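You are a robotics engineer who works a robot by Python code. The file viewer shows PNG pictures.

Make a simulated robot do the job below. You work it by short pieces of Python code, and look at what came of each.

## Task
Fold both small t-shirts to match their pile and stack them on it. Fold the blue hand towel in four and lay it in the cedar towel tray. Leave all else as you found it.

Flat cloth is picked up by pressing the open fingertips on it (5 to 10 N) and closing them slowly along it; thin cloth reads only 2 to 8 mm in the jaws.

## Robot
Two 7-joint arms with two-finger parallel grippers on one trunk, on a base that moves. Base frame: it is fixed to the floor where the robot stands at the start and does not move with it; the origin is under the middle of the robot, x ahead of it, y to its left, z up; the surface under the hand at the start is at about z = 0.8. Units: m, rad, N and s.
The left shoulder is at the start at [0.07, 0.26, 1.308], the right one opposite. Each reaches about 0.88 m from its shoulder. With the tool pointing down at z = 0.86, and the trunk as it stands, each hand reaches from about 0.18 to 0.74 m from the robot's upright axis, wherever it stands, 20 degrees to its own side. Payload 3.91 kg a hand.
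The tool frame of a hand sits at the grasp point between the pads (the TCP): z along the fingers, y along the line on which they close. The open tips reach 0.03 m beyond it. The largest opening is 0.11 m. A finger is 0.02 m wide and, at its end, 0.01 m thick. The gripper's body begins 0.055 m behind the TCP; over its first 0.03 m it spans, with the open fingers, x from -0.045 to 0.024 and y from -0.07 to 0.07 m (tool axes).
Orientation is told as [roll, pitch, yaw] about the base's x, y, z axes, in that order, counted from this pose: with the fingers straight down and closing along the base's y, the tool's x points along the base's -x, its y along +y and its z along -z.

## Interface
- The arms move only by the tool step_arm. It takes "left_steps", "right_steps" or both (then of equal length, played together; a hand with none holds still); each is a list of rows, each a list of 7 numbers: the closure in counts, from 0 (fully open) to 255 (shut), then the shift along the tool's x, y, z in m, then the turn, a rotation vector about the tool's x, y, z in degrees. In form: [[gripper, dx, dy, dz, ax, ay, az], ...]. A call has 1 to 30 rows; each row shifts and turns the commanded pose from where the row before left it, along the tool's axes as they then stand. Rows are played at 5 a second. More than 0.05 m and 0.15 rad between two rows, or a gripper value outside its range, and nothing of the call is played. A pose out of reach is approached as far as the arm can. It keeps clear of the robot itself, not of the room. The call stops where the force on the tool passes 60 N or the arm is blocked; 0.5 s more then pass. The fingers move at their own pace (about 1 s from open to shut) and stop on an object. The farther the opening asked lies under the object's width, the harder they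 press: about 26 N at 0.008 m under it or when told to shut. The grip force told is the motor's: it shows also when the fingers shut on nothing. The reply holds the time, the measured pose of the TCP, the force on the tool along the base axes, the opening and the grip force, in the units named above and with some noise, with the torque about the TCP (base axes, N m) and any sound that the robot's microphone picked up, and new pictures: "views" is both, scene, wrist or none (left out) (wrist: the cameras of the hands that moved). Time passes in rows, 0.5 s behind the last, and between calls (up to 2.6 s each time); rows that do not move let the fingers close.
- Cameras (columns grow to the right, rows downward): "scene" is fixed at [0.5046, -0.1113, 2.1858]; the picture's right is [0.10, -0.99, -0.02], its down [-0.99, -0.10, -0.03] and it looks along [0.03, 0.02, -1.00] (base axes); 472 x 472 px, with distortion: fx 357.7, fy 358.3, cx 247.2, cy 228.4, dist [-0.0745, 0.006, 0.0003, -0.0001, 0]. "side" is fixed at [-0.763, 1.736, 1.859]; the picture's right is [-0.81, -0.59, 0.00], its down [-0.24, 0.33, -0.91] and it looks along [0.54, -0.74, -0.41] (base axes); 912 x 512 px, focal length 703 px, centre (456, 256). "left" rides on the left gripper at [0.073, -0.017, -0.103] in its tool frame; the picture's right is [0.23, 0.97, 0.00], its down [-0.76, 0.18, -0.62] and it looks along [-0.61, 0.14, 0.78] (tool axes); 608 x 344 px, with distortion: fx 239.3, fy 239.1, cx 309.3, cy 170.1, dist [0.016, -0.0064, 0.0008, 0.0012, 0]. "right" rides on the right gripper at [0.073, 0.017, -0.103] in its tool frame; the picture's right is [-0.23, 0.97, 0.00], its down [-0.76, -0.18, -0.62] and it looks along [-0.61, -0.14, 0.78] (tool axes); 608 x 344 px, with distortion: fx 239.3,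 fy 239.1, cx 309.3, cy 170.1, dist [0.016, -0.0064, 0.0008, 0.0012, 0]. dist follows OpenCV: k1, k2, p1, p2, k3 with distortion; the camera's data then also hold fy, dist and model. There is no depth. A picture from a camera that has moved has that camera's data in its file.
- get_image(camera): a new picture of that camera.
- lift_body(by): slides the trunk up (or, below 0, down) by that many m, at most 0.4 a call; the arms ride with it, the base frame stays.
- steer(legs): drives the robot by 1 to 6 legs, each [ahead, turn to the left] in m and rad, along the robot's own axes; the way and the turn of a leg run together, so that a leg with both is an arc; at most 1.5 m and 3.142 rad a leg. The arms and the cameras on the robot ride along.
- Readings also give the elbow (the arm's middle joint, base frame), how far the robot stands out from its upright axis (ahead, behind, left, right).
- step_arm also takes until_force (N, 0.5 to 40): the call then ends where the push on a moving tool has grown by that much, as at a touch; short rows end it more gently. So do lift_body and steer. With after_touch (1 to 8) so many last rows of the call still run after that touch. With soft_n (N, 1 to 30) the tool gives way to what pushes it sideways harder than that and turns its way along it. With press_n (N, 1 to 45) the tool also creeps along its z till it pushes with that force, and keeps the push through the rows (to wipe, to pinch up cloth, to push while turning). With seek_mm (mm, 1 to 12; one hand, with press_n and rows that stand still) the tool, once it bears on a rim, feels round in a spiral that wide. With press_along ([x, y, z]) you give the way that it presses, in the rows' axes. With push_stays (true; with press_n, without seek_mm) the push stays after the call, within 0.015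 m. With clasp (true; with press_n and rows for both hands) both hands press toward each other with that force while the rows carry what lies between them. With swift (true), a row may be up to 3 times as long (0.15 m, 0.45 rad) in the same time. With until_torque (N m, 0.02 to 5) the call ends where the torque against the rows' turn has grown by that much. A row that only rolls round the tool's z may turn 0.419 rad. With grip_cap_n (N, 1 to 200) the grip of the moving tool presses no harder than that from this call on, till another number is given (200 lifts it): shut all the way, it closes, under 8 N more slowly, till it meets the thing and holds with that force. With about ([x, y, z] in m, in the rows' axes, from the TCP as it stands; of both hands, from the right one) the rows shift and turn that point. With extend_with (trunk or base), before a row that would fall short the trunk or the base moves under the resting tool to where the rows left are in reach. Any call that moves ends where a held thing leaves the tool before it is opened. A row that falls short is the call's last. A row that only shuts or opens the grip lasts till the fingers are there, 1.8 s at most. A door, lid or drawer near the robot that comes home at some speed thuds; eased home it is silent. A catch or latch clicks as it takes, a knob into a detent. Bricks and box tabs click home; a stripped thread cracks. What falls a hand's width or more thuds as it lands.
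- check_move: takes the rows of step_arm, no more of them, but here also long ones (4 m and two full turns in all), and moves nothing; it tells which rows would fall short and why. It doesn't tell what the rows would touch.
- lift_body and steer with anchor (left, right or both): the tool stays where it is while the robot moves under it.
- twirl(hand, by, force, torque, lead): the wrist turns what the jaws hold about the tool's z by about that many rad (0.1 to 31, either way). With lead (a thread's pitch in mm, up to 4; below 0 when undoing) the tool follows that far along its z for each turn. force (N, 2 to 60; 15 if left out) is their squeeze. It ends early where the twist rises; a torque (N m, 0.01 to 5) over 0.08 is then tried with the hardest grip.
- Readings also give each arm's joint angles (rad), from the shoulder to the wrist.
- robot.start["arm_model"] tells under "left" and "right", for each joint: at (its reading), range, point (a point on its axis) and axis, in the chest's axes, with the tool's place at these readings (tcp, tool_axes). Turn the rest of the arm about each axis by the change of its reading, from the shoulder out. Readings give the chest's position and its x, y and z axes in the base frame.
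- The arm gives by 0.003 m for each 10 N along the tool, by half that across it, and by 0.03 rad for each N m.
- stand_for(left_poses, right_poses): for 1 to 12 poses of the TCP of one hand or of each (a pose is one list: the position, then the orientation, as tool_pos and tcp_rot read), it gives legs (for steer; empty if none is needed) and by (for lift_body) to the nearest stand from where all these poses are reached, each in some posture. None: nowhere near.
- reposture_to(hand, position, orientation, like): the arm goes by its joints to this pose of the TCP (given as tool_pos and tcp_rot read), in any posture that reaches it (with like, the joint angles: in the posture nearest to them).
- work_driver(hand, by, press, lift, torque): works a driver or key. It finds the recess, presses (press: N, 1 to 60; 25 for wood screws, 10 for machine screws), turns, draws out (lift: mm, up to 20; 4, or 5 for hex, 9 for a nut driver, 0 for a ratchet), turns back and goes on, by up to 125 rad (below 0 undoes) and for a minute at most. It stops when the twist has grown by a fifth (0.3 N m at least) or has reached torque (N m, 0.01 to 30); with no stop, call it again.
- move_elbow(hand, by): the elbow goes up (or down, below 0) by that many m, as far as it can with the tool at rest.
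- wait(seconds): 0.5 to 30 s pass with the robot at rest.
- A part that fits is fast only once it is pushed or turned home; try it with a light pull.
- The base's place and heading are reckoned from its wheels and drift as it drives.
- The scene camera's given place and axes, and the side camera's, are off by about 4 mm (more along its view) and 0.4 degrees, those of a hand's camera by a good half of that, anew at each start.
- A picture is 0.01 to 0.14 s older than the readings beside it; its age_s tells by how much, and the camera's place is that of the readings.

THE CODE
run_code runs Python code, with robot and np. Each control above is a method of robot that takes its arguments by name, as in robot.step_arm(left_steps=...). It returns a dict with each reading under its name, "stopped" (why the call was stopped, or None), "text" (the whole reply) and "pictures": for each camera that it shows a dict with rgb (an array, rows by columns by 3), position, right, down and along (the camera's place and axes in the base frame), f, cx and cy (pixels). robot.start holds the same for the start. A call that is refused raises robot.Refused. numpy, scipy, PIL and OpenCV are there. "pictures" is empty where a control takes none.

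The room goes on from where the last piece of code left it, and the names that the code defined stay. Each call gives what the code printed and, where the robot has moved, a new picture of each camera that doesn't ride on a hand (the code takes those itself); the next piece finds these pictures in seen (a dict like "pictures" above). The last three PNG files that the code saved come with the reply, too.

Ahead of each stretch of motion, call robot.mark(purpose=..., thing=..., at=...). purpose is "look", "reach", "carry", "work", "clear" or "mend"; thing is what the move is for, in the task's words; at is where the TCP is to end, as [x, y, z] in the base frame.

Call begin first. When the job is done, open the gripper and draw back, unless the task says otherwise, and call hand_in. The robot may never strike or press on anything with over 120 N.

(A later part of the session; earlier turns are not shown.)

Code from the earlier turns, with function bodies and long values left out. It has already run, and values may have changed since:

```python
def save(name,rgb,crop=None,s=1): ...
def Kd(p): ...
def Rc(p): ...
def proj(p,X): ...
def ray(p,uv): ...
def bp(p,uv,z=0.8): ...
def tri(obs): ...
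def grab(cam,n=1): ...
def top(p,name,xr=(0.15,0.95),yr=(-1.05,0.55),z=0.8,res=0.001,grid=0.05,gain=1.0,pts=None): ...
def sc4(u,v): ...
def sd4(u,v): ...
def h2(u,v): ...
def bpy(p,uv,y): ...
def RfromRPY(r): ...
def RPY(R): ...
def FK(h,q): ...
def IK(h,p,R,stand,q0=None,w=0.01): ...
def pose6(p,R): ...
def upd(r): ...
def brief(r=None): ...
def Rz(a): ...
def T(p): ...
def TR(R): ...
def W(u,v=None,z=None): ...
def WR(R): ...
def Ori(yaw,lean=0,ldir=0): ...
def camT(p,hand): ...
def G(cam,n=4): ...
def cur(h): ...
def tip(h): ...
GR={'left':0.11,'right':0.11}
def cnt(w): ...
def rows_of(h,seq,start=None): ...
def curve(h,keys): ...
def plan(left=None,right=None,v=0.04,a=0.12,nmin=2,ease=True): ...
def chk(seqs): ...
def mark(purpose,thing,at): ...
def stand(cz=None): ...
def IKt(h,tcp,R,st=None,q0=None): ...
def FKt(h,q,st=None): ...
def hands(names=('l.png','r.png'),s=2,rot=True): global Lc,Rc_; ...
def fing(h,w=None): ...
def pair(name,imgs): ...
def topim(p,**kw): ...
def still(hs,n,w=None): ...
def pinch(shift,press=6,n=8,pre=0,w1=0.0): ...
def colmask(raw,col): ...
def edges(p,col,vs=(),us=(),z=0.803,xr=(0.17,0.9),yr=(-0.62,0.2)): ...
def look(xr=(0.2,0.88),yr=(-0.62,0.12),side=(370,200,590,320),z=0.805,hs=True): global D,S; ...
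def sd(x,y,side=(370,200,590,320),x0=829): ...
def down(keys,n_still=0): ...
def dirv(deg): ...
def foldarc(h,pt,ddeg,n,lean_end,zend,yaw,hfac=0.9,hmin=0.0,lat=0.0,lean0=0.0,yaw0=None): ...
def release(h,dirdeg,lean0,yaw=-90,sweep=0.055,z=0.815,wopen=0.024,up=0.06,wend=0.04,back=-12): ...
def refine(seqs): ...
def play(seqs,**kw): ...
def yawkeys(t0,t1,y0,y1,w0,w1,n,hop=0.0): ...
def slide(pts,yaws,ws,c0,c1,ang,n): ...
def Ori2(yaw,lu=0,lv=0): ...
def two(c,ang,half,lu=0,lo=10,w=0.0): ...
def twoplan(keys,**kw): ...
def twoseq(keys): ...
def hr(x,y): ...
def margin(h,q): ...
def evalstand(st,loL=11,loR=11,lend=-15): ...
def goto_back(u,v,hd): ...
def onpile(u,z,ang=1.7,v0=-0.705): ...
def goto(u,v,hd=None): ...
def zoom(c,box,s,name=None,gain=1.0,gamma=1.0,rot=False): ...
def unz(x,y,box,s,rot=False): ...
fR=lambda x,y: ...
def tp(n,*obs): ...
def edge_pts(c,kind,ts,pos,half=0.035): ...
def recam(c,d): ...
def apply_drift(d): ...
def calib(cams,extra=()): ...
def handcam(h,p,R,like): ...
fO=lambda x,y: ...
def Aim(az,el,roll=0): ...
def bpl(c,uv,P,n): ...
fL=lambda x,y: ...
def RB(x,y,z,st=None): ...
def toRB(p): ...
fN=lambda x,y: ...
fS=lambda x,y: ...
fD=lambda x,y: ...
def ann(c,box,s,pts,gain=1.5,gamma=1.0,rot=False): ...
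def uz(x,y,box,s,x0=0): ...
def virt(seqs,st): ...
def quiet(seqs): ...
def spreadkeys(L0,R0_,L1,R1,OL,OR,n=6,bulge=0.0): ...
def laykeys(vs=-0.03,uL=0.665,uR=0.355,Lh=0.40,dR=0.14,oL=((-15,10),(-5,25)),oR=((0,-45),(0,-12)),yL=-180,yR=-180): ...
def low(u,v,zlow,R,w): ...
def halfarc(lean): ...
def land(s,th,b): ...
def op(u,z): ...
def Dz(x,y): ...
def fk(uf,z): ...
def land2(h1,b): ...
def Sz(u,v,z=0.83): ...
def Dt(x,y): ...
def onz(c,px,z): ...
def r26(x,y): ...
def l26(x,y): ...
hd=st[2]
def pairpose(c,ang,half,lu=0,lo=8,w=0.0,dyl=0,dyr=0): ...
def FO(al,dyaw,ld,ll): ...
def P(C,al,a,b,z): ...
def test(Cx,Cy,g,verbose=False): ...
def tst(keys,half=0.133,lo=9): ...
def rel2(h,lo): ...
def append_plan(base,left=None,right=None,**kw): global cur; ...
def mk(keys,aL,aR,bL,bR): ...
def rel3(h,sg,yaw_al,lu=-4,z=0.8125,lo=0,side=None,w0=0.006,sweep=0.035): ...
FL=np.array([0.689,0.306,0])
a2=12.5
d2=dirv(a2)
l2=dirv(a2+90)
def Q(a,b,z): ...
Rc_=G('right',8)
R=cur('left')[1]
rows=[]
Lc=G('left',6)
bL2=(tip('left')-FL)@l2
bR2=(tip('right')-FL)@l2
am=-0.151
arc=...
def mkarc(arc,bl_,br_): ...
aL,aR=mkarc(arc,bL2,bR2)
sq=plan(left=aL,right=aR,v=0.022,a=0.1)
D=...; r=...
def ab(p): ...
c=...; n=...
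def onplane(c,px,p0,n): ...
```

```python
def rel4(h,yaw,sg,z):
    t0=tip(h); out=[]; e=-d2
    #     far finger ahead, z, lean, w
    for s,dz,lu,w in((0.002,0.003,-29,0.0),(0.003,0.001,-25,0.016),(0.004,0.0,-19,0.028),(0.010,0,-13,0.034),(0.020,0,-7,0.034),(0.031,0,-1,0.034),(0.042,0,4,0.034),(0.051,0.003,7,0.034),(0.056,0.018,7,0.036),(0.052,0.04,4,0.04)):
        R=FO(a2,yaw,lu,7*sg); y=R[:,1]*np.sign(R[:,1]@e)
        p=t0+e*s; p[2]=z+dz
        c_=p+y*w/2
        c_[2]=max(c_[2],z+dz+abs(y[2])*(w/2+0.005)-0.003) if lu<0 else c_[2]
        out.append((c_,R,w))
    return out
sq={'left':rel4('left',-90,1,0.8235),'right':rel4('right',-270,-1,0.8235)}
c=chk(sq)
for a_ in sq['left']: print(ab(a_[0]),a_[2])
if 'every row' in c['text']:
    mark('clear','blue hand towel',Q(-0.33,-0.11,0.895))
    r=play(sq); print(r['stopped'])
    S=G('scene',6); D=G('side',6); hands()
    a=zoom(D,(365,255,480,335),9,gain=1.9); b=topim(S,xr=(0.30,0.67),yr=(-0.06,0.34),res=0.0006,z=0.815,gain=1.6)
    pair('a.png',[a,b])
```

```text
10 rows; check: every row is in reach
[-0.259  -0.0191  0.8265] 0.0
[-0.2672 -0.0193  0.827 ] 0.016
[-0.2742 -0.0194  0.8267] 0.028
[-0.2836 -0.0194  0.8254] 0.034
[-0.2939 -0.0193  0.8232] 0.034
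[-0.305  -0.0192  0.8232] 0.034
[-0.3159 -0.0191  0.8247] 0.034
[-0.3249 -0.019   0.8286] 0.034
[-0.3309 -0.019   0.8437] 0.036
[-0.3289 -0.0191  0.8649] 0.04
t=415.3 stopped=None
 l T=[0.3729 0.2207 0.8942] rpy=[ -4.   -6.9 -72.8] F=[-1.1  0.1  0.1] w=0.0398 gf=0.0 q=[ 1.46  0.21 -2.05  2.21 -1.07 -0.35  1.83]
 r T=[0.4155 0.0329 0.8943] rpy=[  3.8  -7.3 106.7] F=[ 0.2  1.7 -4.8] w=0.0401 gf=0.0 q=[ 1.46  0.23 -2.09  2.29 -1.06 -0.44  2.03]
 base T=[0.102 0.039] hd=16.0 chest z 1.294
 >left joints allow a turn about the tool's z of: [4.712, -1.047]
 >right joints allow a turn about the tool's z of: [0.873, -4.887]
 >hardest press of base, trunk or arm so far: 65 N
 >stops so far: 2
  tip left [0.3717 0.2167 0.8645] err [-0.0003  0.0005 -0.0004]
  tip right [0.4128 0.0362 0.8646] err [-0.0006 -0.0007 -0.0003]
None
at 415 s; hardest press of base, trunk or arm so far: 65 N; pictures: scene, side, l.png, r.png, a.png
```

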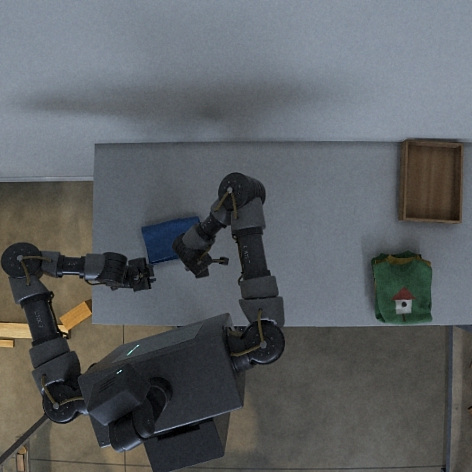

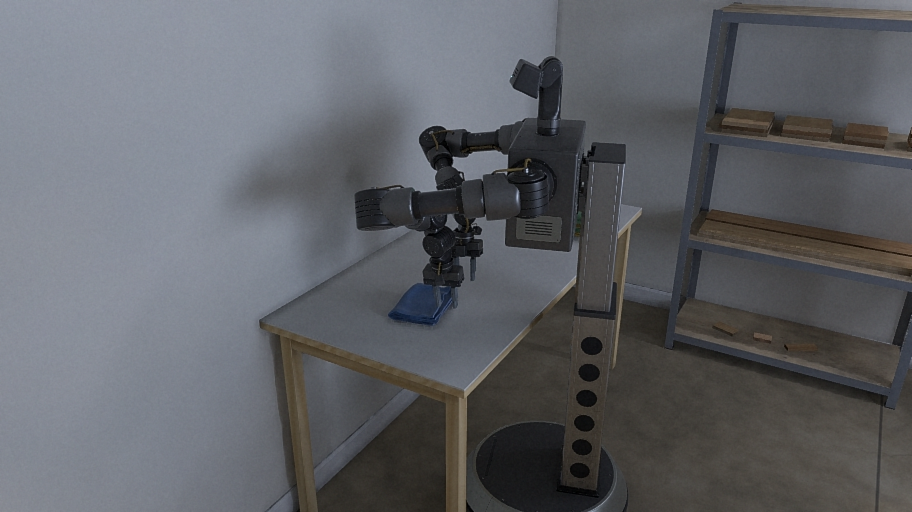

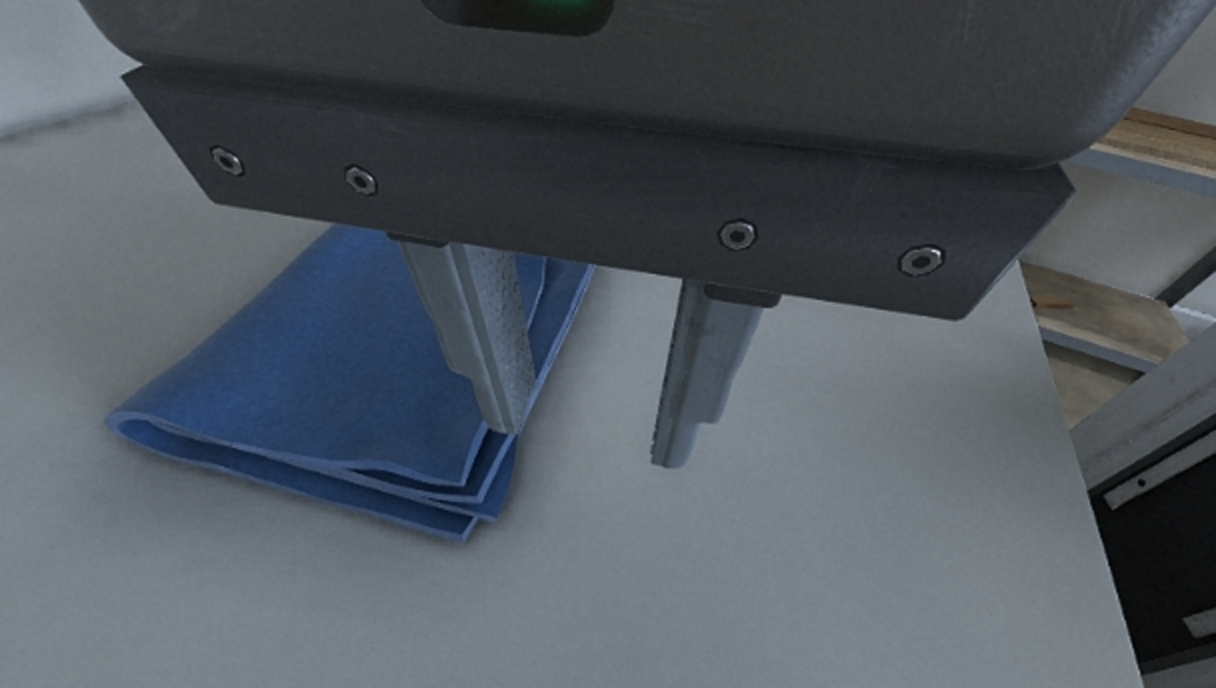

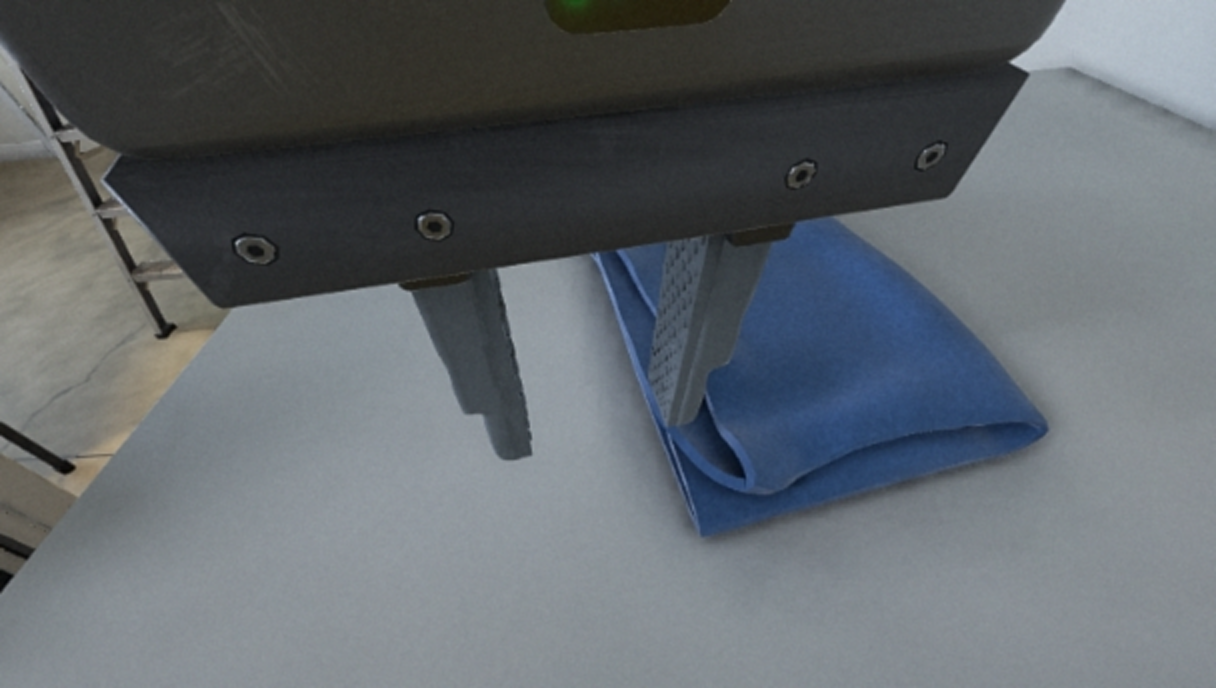

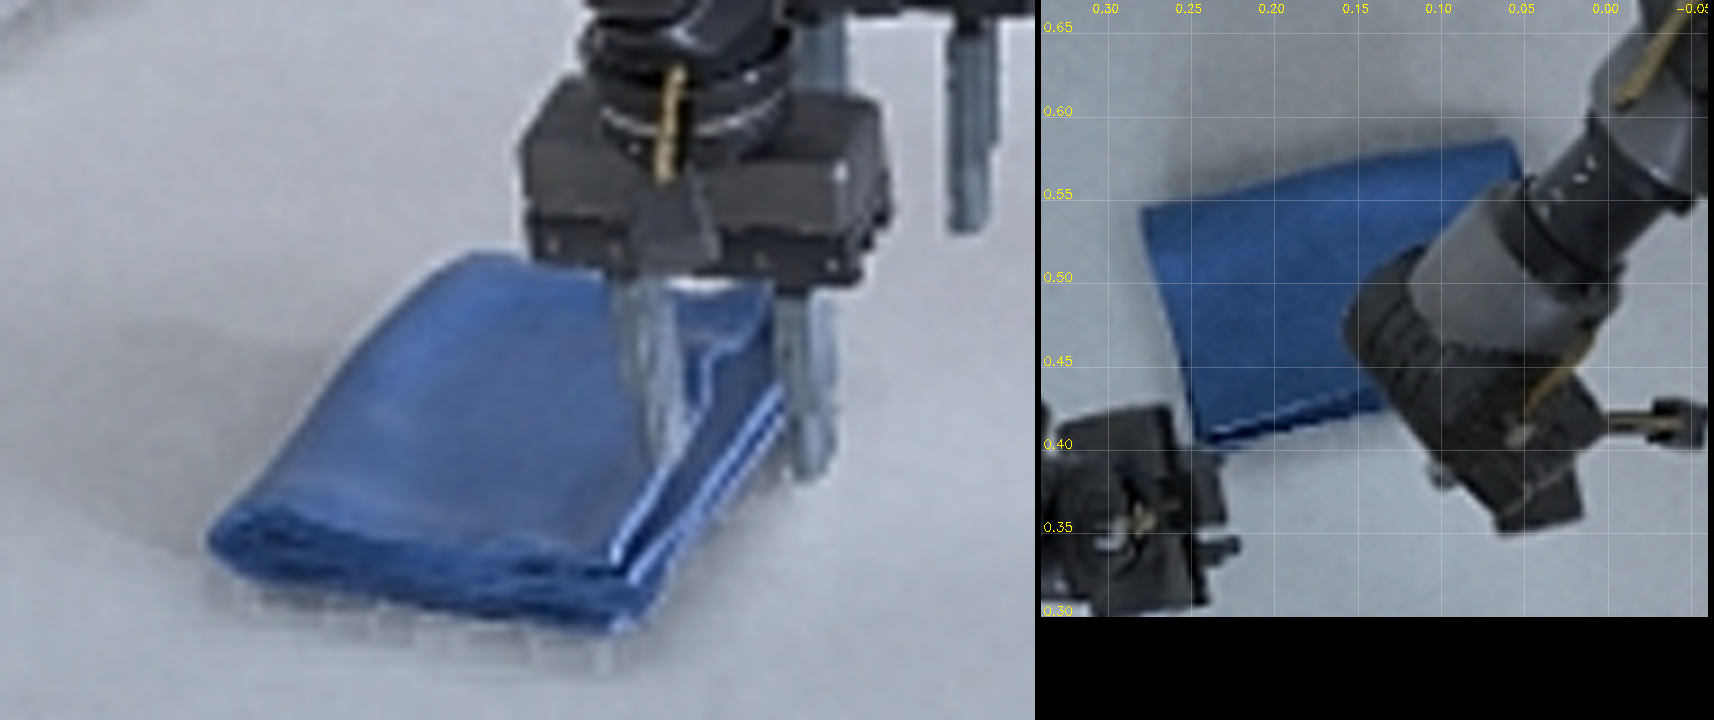

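```python
for px in((668,347),(891,406),(613,365)): print(px,np.ravel(onz(D,px,0.0)).round(3))
a3=11.3; d3=dirv(a3); l3=dirv(a3+90); M=np.array([0.574,0.168,0])
g=M-d3*0.019
sq=plan(right=[(tip('right')+[0.04,0.025,0.03],FO(a3,-270,6,-5),0.044),(g+[0,0,0.868],FO(a3,-270,12,0),0.05)],
        left=[(tip('left')+[-0.005,0.04,0.04],FO(hd,-90,2,6),0.04),(RB(0.36,0.27,0.99),FO(hd,-90,0,0),0.04)],v=0.035,a=0.12)
c=chk(sq)
```

```text
(668, 347) [ 0.02  -1.342  0.   ]
(891, 406) [-0.951 -1.344  0.   ]
(613, 365) [ 0.205 -1.045  0.   ]
8 rows; check: every row is in reach
at 415 s; hardest press of base, trunk or arm so far: 65 N; pictures: scene, side
```

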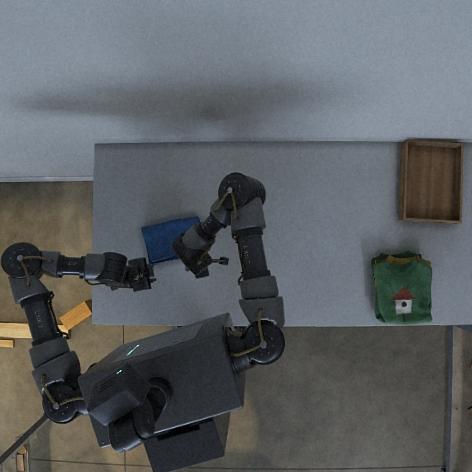

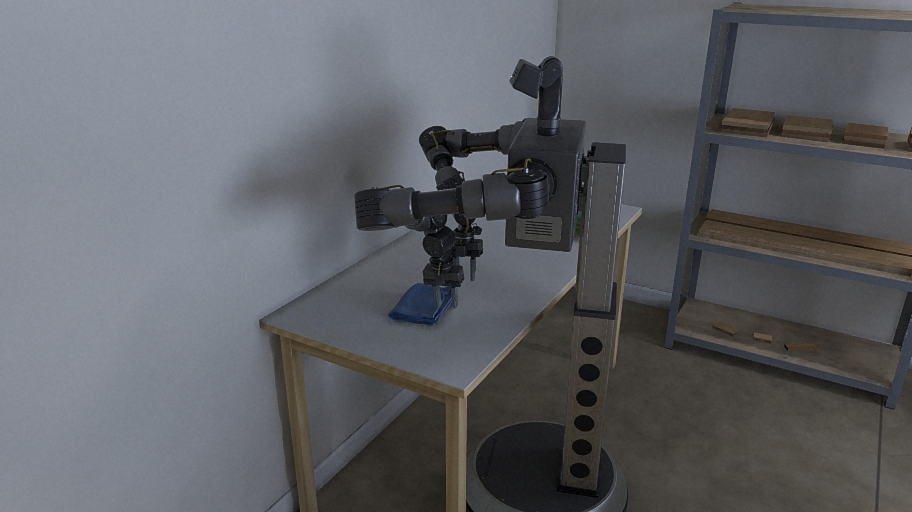

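```python
mark('reach','blue hand towel',g+[0,0,0.897])
r=play(sq); print(r['stopped'])
S=G('scene',6); D=G('side',6); hands()
a=zoom(D,(365,255,480,335),9,gain=1.9); b=topim(S,xr=(0.33,0.70),yr=(-0.06,0.34),res=0.0006,z=0.815,gain=1.6)
pair('a.png',[a,b])
```

```text
t=417.3 stopped=None
 l T=[0.3648 0.4041 1.0199] rpy=[  0.2   0.  -68.2] F=[-1.  -0.2  0.2] w=0.0398 gf=0.1 q=[ 1.87  0.7  -2.06  2.47 -1.22 -0.08  1.69]
 r T=[0.5619 0.1662 0.8968] rpy=[ 12.    0.  105.7] F=[ 0.   2.1 -5.1] w=0.0499 gf=0.1 q=[ 1.54 -0.04 -2.07  1.38 -1.08  0.27  1.55]
 base T=[0.102 0.039] hd=16.0 chest z 1.294
 >left joints allow a turn about the tool's z of: [4.712, -1.222]
 >right joints allow a turn about the tool's z of: [1.571, -4.712]
 >hardest press of base, trunk or arm so far: 65 N
 >stops so far: 2
  tip left [0.3649 0.4041 0.9899] err [-0.0006  0.0003 -0.0001]
  tip right [0.5558 0.165  0.8675] err [ 0.0004  0.0008 -0.0005]
None
at 417 s; hardest press of base, trunk or arm so far: 65 N; pictures: scene, side, l.png, r.png, a.png
```

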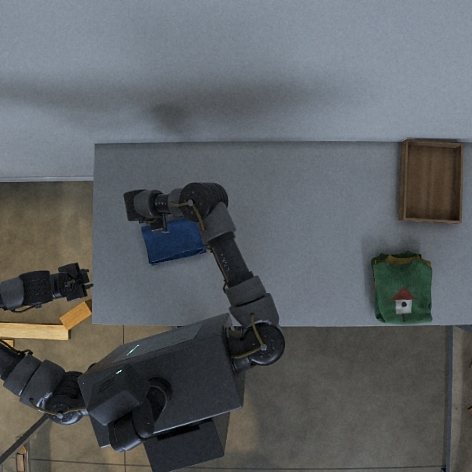

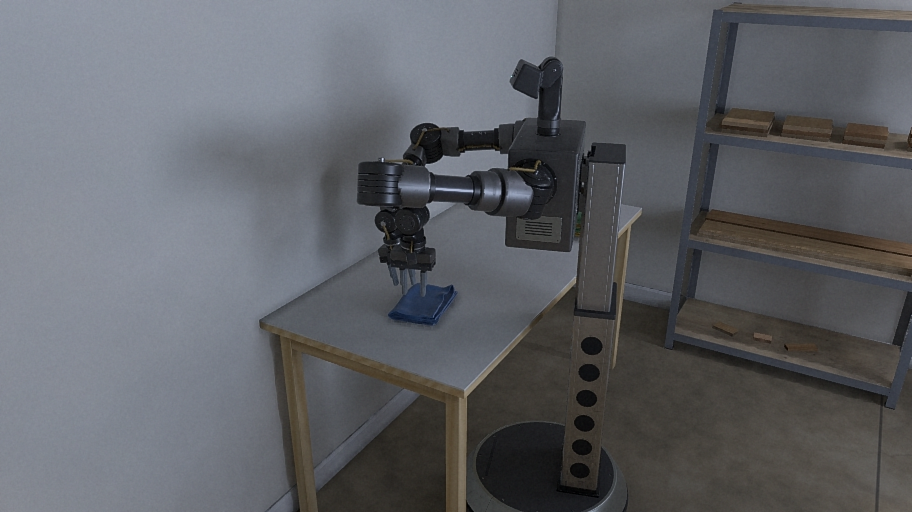

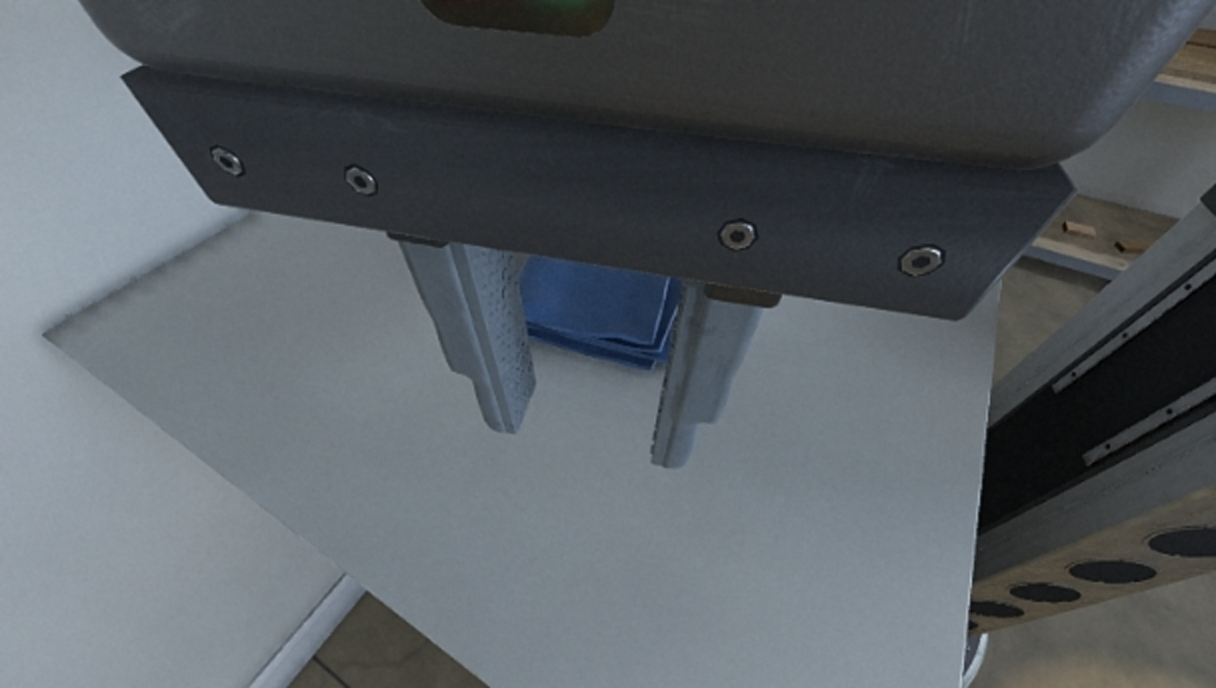

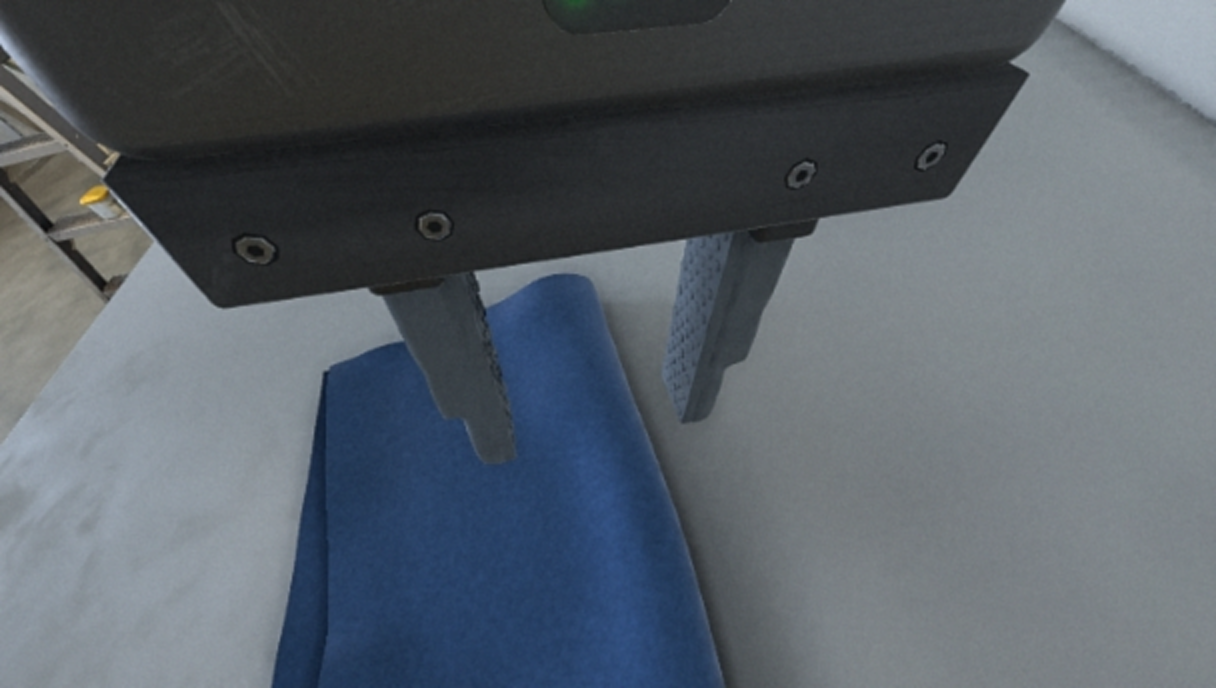

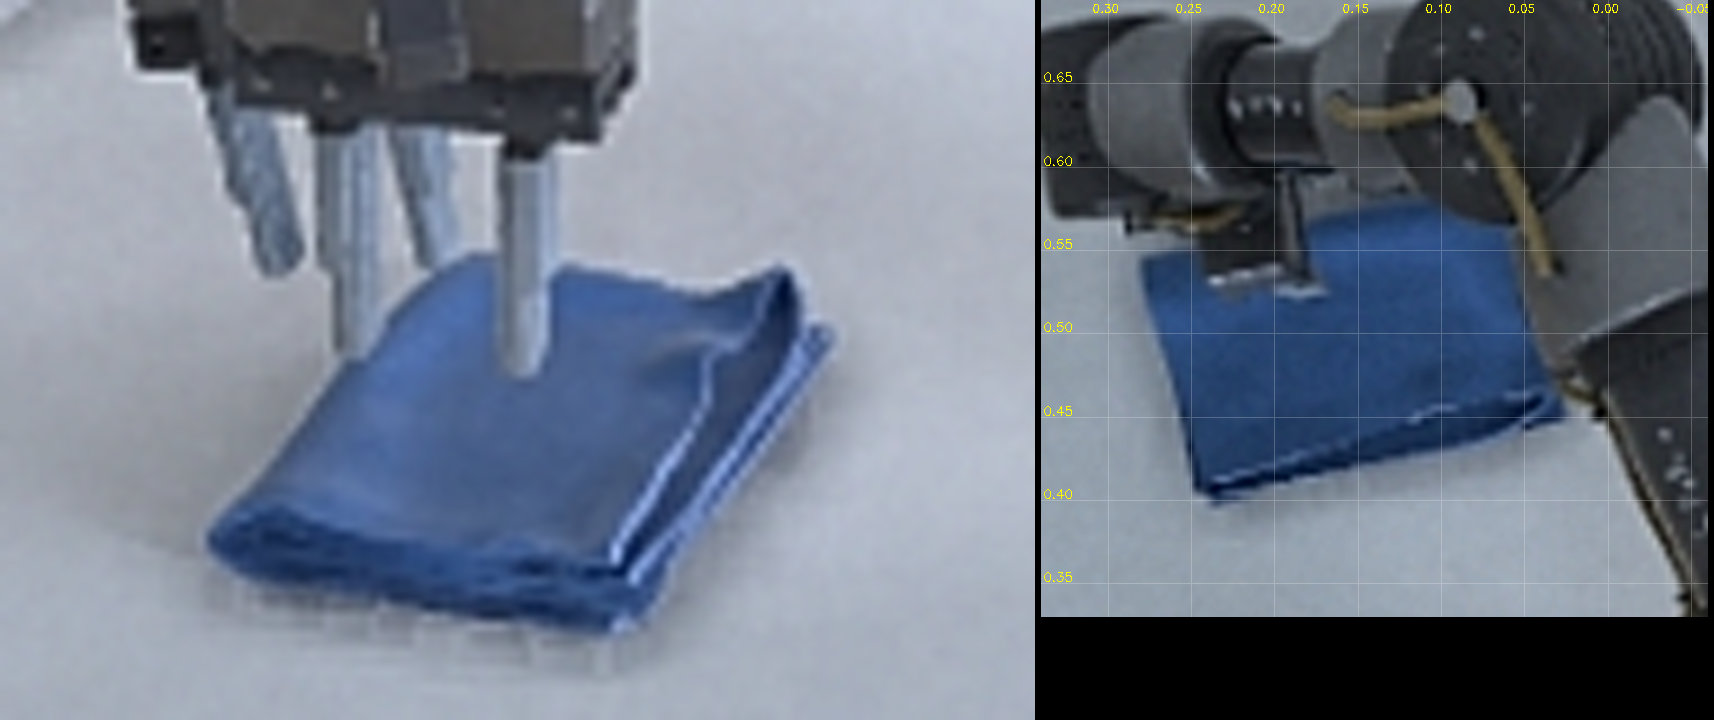

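```python
def ab3(p): p=np.ravel(p); return np.array([(p-M)@d3,(p-M)@l3,p[2]]).round(4)
print(ab3(Rc_['position']))
for px in((594,290),(640,420),(668,490),(690,550),(722,680),(325,372),(275,680),(323,680)): print(px,ab3(onz(Rc_,hr(*px),0.815)))
zoom(Rc_,(130,120,400,344),4,'r.png',gain=1.8,rot=True);
```

```text
[-0.0081 -0.0723  1.0014]
(594, 290) [-0.0057  0.1073  0.815 ]
(640, 420) [-0.0042  0.025   0.815 ]
(668, 490) [-0.0025 -0.0076  0.815 ]
(690, 550) [-0.0019 -0.0307  0.815 ]
(722, 680) [-0.0055 -0.0693  0.815 ]
(325, 372) [-0.1587  0.1099  0.815 ]
(275, 680) [-0.1603 -0.0313  0.815 ]
(323, 680) [-0.1412 -0.036   0.815 ]
at 417 s; hardest press of base, trunk or arm so far: 65 N; pictures: r.png
```

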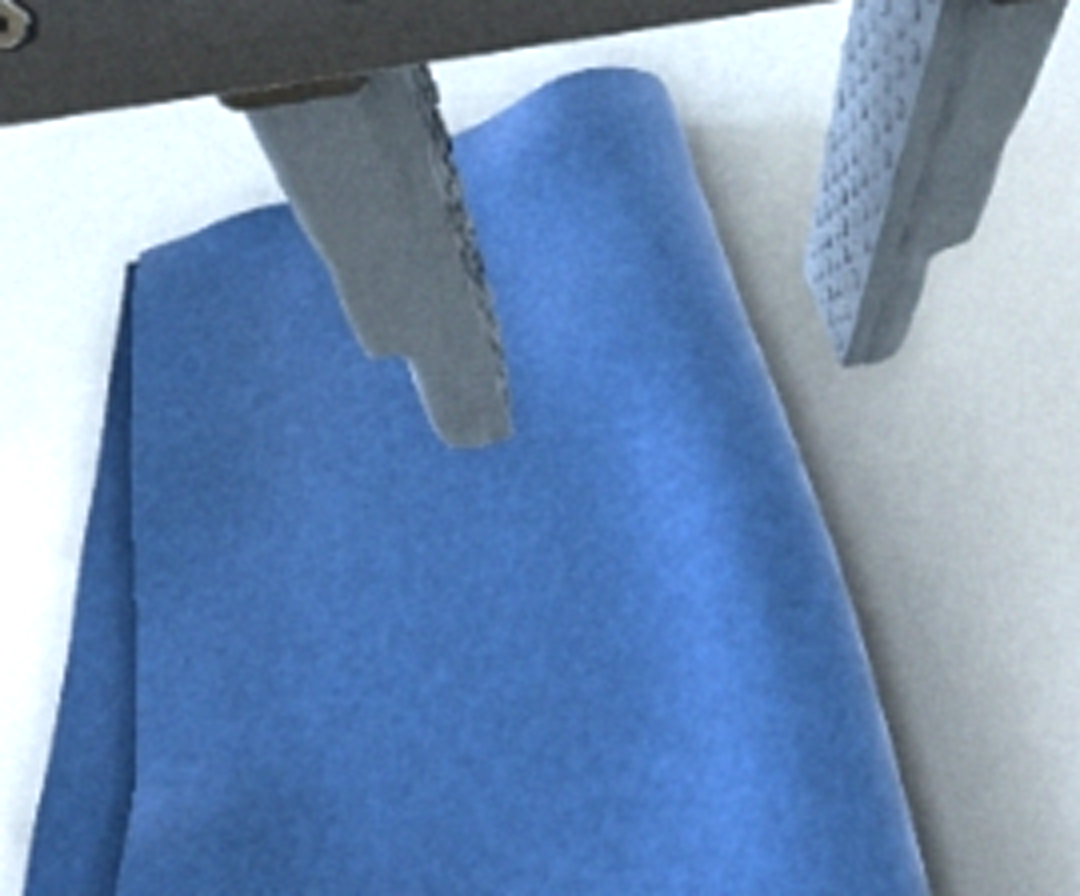

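```python
g=M-d3*0.0215+l3*(-0.002)
sq=plan(right=[(g+[0,0,0.813],FO(a3,-270,12,0),0.052)],v=0.02)
c=chk(sq)
if 'every row' in c['text']:
    mark('reach','blue hand towel',g+[0,0,0.84])
    r=play(sq)
    if not r['stopped']:
        r=pinch({'right':-d3*0.016+[0,0,0.002]},press=4,n=10,pre=4)
D=G('side',6); hands()
zoom(D,(365,255,480,335),9,'a.png',gain=1.9);
```

```text
5 rows; check: every row is in reach
t=418.9 stopped=None
 l T=[0.3647 0.4039 1.0198] rpy=[  0.2   0.  -68.2] F=[-0.9  0.2  0.2] w=0.0398 gf=0.0 q=[ 1.87  0.7  -2.06  2.47 -1.22 -0.08  1.7 ]
 r T=[0.5596 0.1627 0.8427] rpy=[ 1.200e+01 -1.000e-01  1.057e+02] F=[ 0.3  2.3 -4. ] w=0.0529 gf=0.1 q=[ 1.44 -0.06 -2.12  1.28 -1.03  0.23  1.48]
 base T=[0.102 0.039] hd=16.0 chest z 1.294
 >right joints allow a turn about the tool's z of: [1.745, -4.712]
 >hardest press of base, trunk or arm so far: 65 N
 >stops so far: 2
  tip right [0.5535 0.1616 0.8134] err [ 0.0002 -0.0003  0.0004]
t=422.2 stopped=None
 l T=[0.3644 0.4037 1.0199] rpy=[  0.3   0.  -68.2] F=[-1.   0.1 -0.1] w=0.0398 gf=0.0 q=[ 1.87  0.7  -2.06  2.47 -1.22 -0.08  1.7 ]
 r T=[0.5432 0.16   0.84  ] rpy=[ 12.1  -0.3 105.7] F=[1.8 2.1 3.4] w=0.0122 gf=24.6 q=[ 1.43 -0.04 -2.1   1.34 -1.03  0.18  1.52]
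 base T=[0.102 0.039] hd=16.0 chest z 1.294
 >right joints allow a turn about the tool's z of: [1.571, -4.712]
 >hardest press of base, trunk or arm so far: 65 N
 >stops so far: 2
[array([0.537 , 0.1589, 0.8107])]
at 422 s; hardest press of base, trunk or arm so far: 65 N; pictures: scene, side, l.png, r.png, a.png
```

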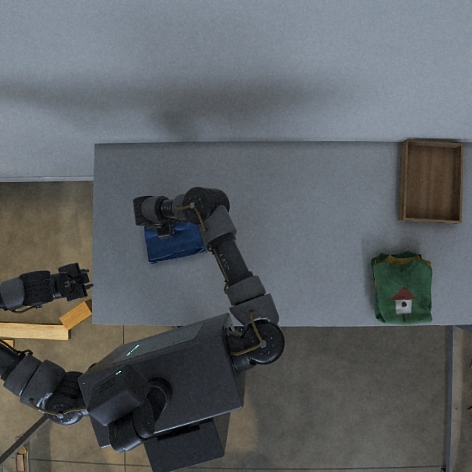

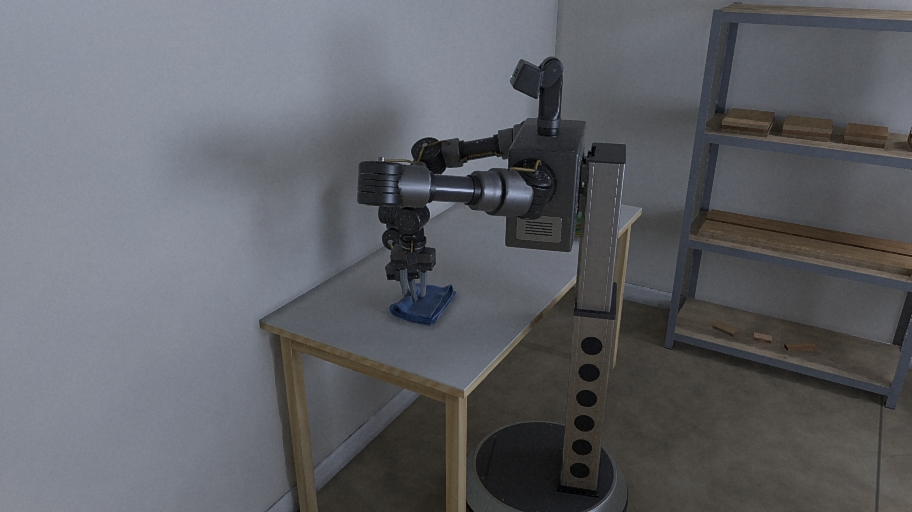

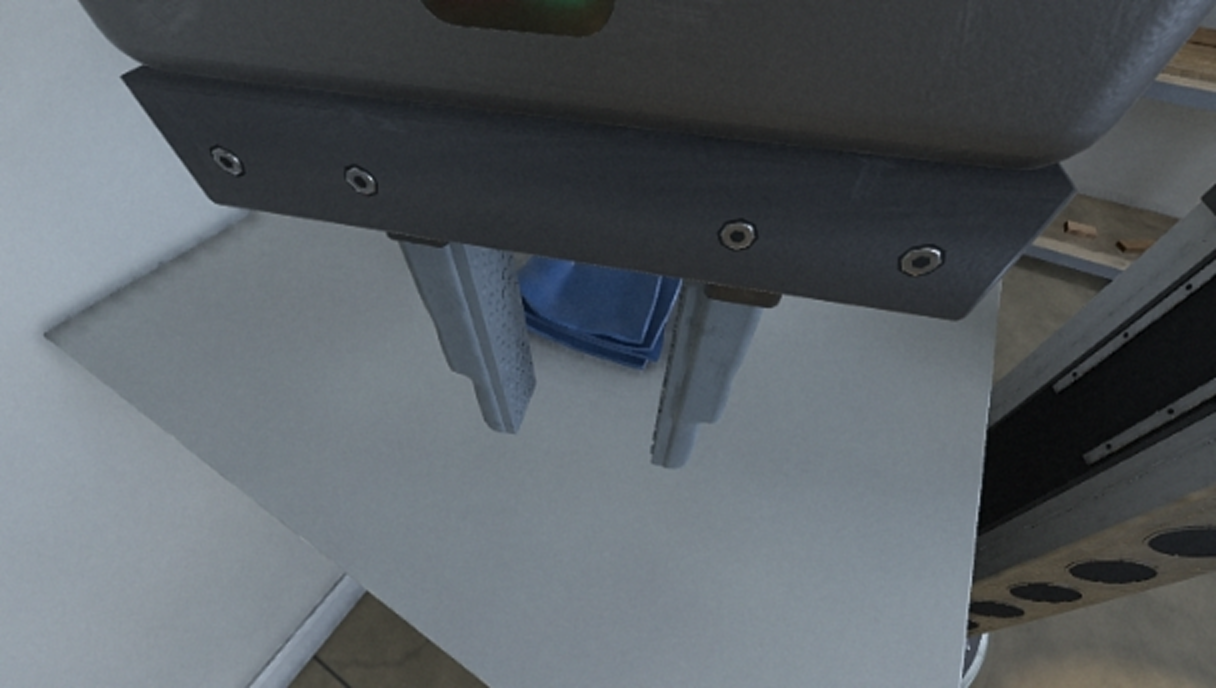

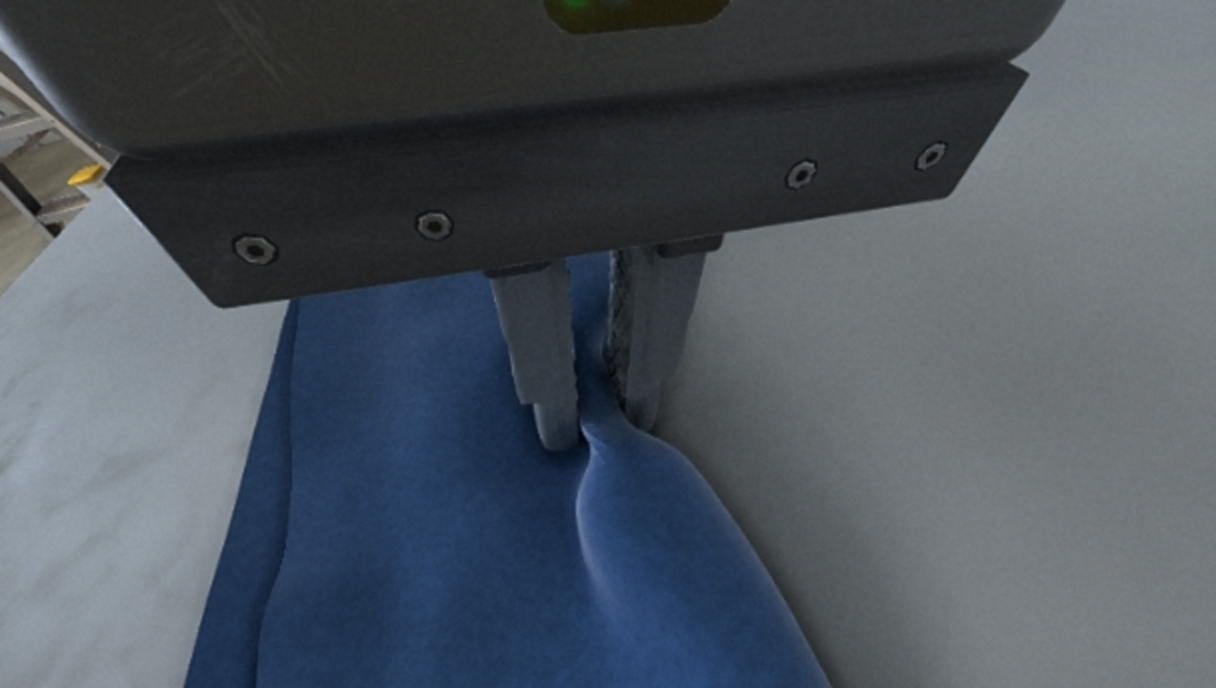

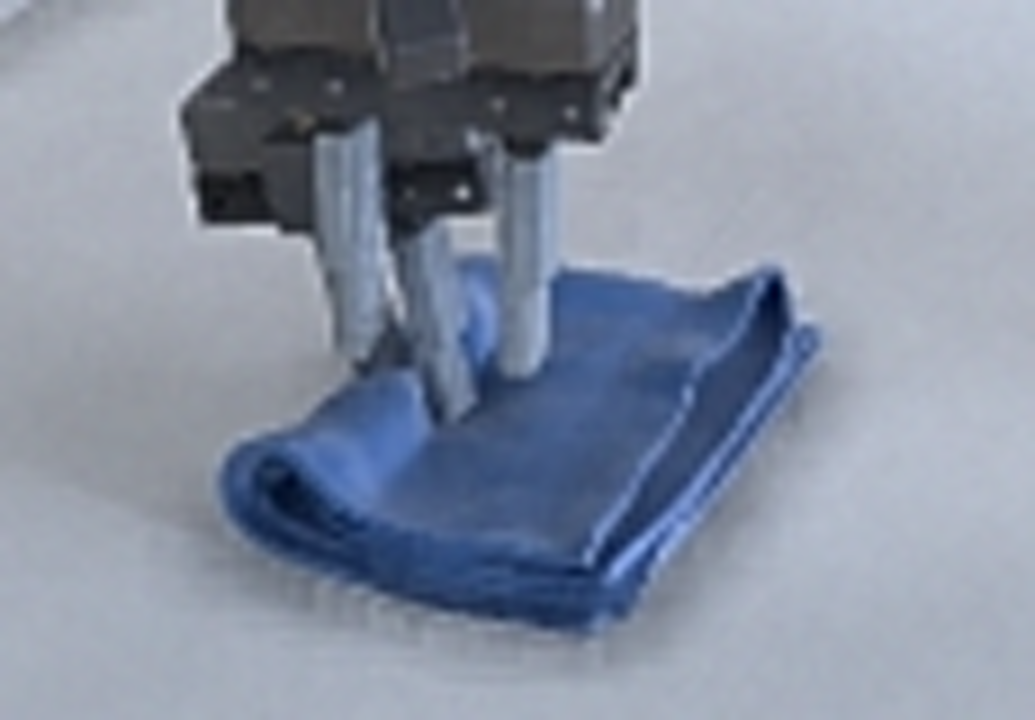

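```python
t0=tip('right')
K=[(t0-d3*0.004+[0,0,0.03],FO(a3,-270,12,0),0),(t0-d3*0.025+[0,0,0.075],FO(a3,-270,10,0),0),(t0-d3*0.06+[0,0,0.12],FO(a3,-270,6,0),0),(t0-d3*0.08+[0,0,0.17],FO(a3,-266,2,0),0)]
sq=plan(right=K,v=0.022,a=0.1)
c=chk(sq)
if 'every row' in c['text']:
    mark('carry','blue hand towel',K[-1][0]+[0,0,0.03])
    r=play(sq); print(r['stopped'])
S=G('scene',4); D=G('side',6); hands()
a=zoom(D,(365,225,480,335),8,gain=1.9); b=zoom(S,(115,190,235,290),8,gain=1.7)
pair('a.png',[a,b])
```

```text
11 rows; check: every row is in reach
t=424.8 stopped=None
 l T=[0.3645 0.4038 1.02  ] rpy=[  0.2   0.  -68.2] F=[-1.2 -0.1  0.2] w=0.0398 gf=0.0 q=[ 1.87  0.7  -2.05  2.47 -1.22 -0.08  1.7 ]
 r T=[0.4582 0.1432 1.007 ] rpy=[  2.1   0.4 109.6] F=[ 0.2  2.1 -5.5] w=0.0094 gf=26.5 q=[ 1.76 -0.03 -1.88  2.03 -1.2   0.07  2.07]
 base T=[0.102 0.039] hd=16.0 chest z 1.293
 >right joints allow a turn about the tool's z of: [0.873, -5.061]
 >hardest press of base, trunk or arm so far: 65 N
 >stops so far: 2
  tip right [0.4572 0.1427 0.977 ] err [-0.0013 -0.0005 -0.0036]
None
at 426 s; hardest press of base, trunk or arm so far: 65 N; pictures: scene, side, l.png, r.png, a.png
```

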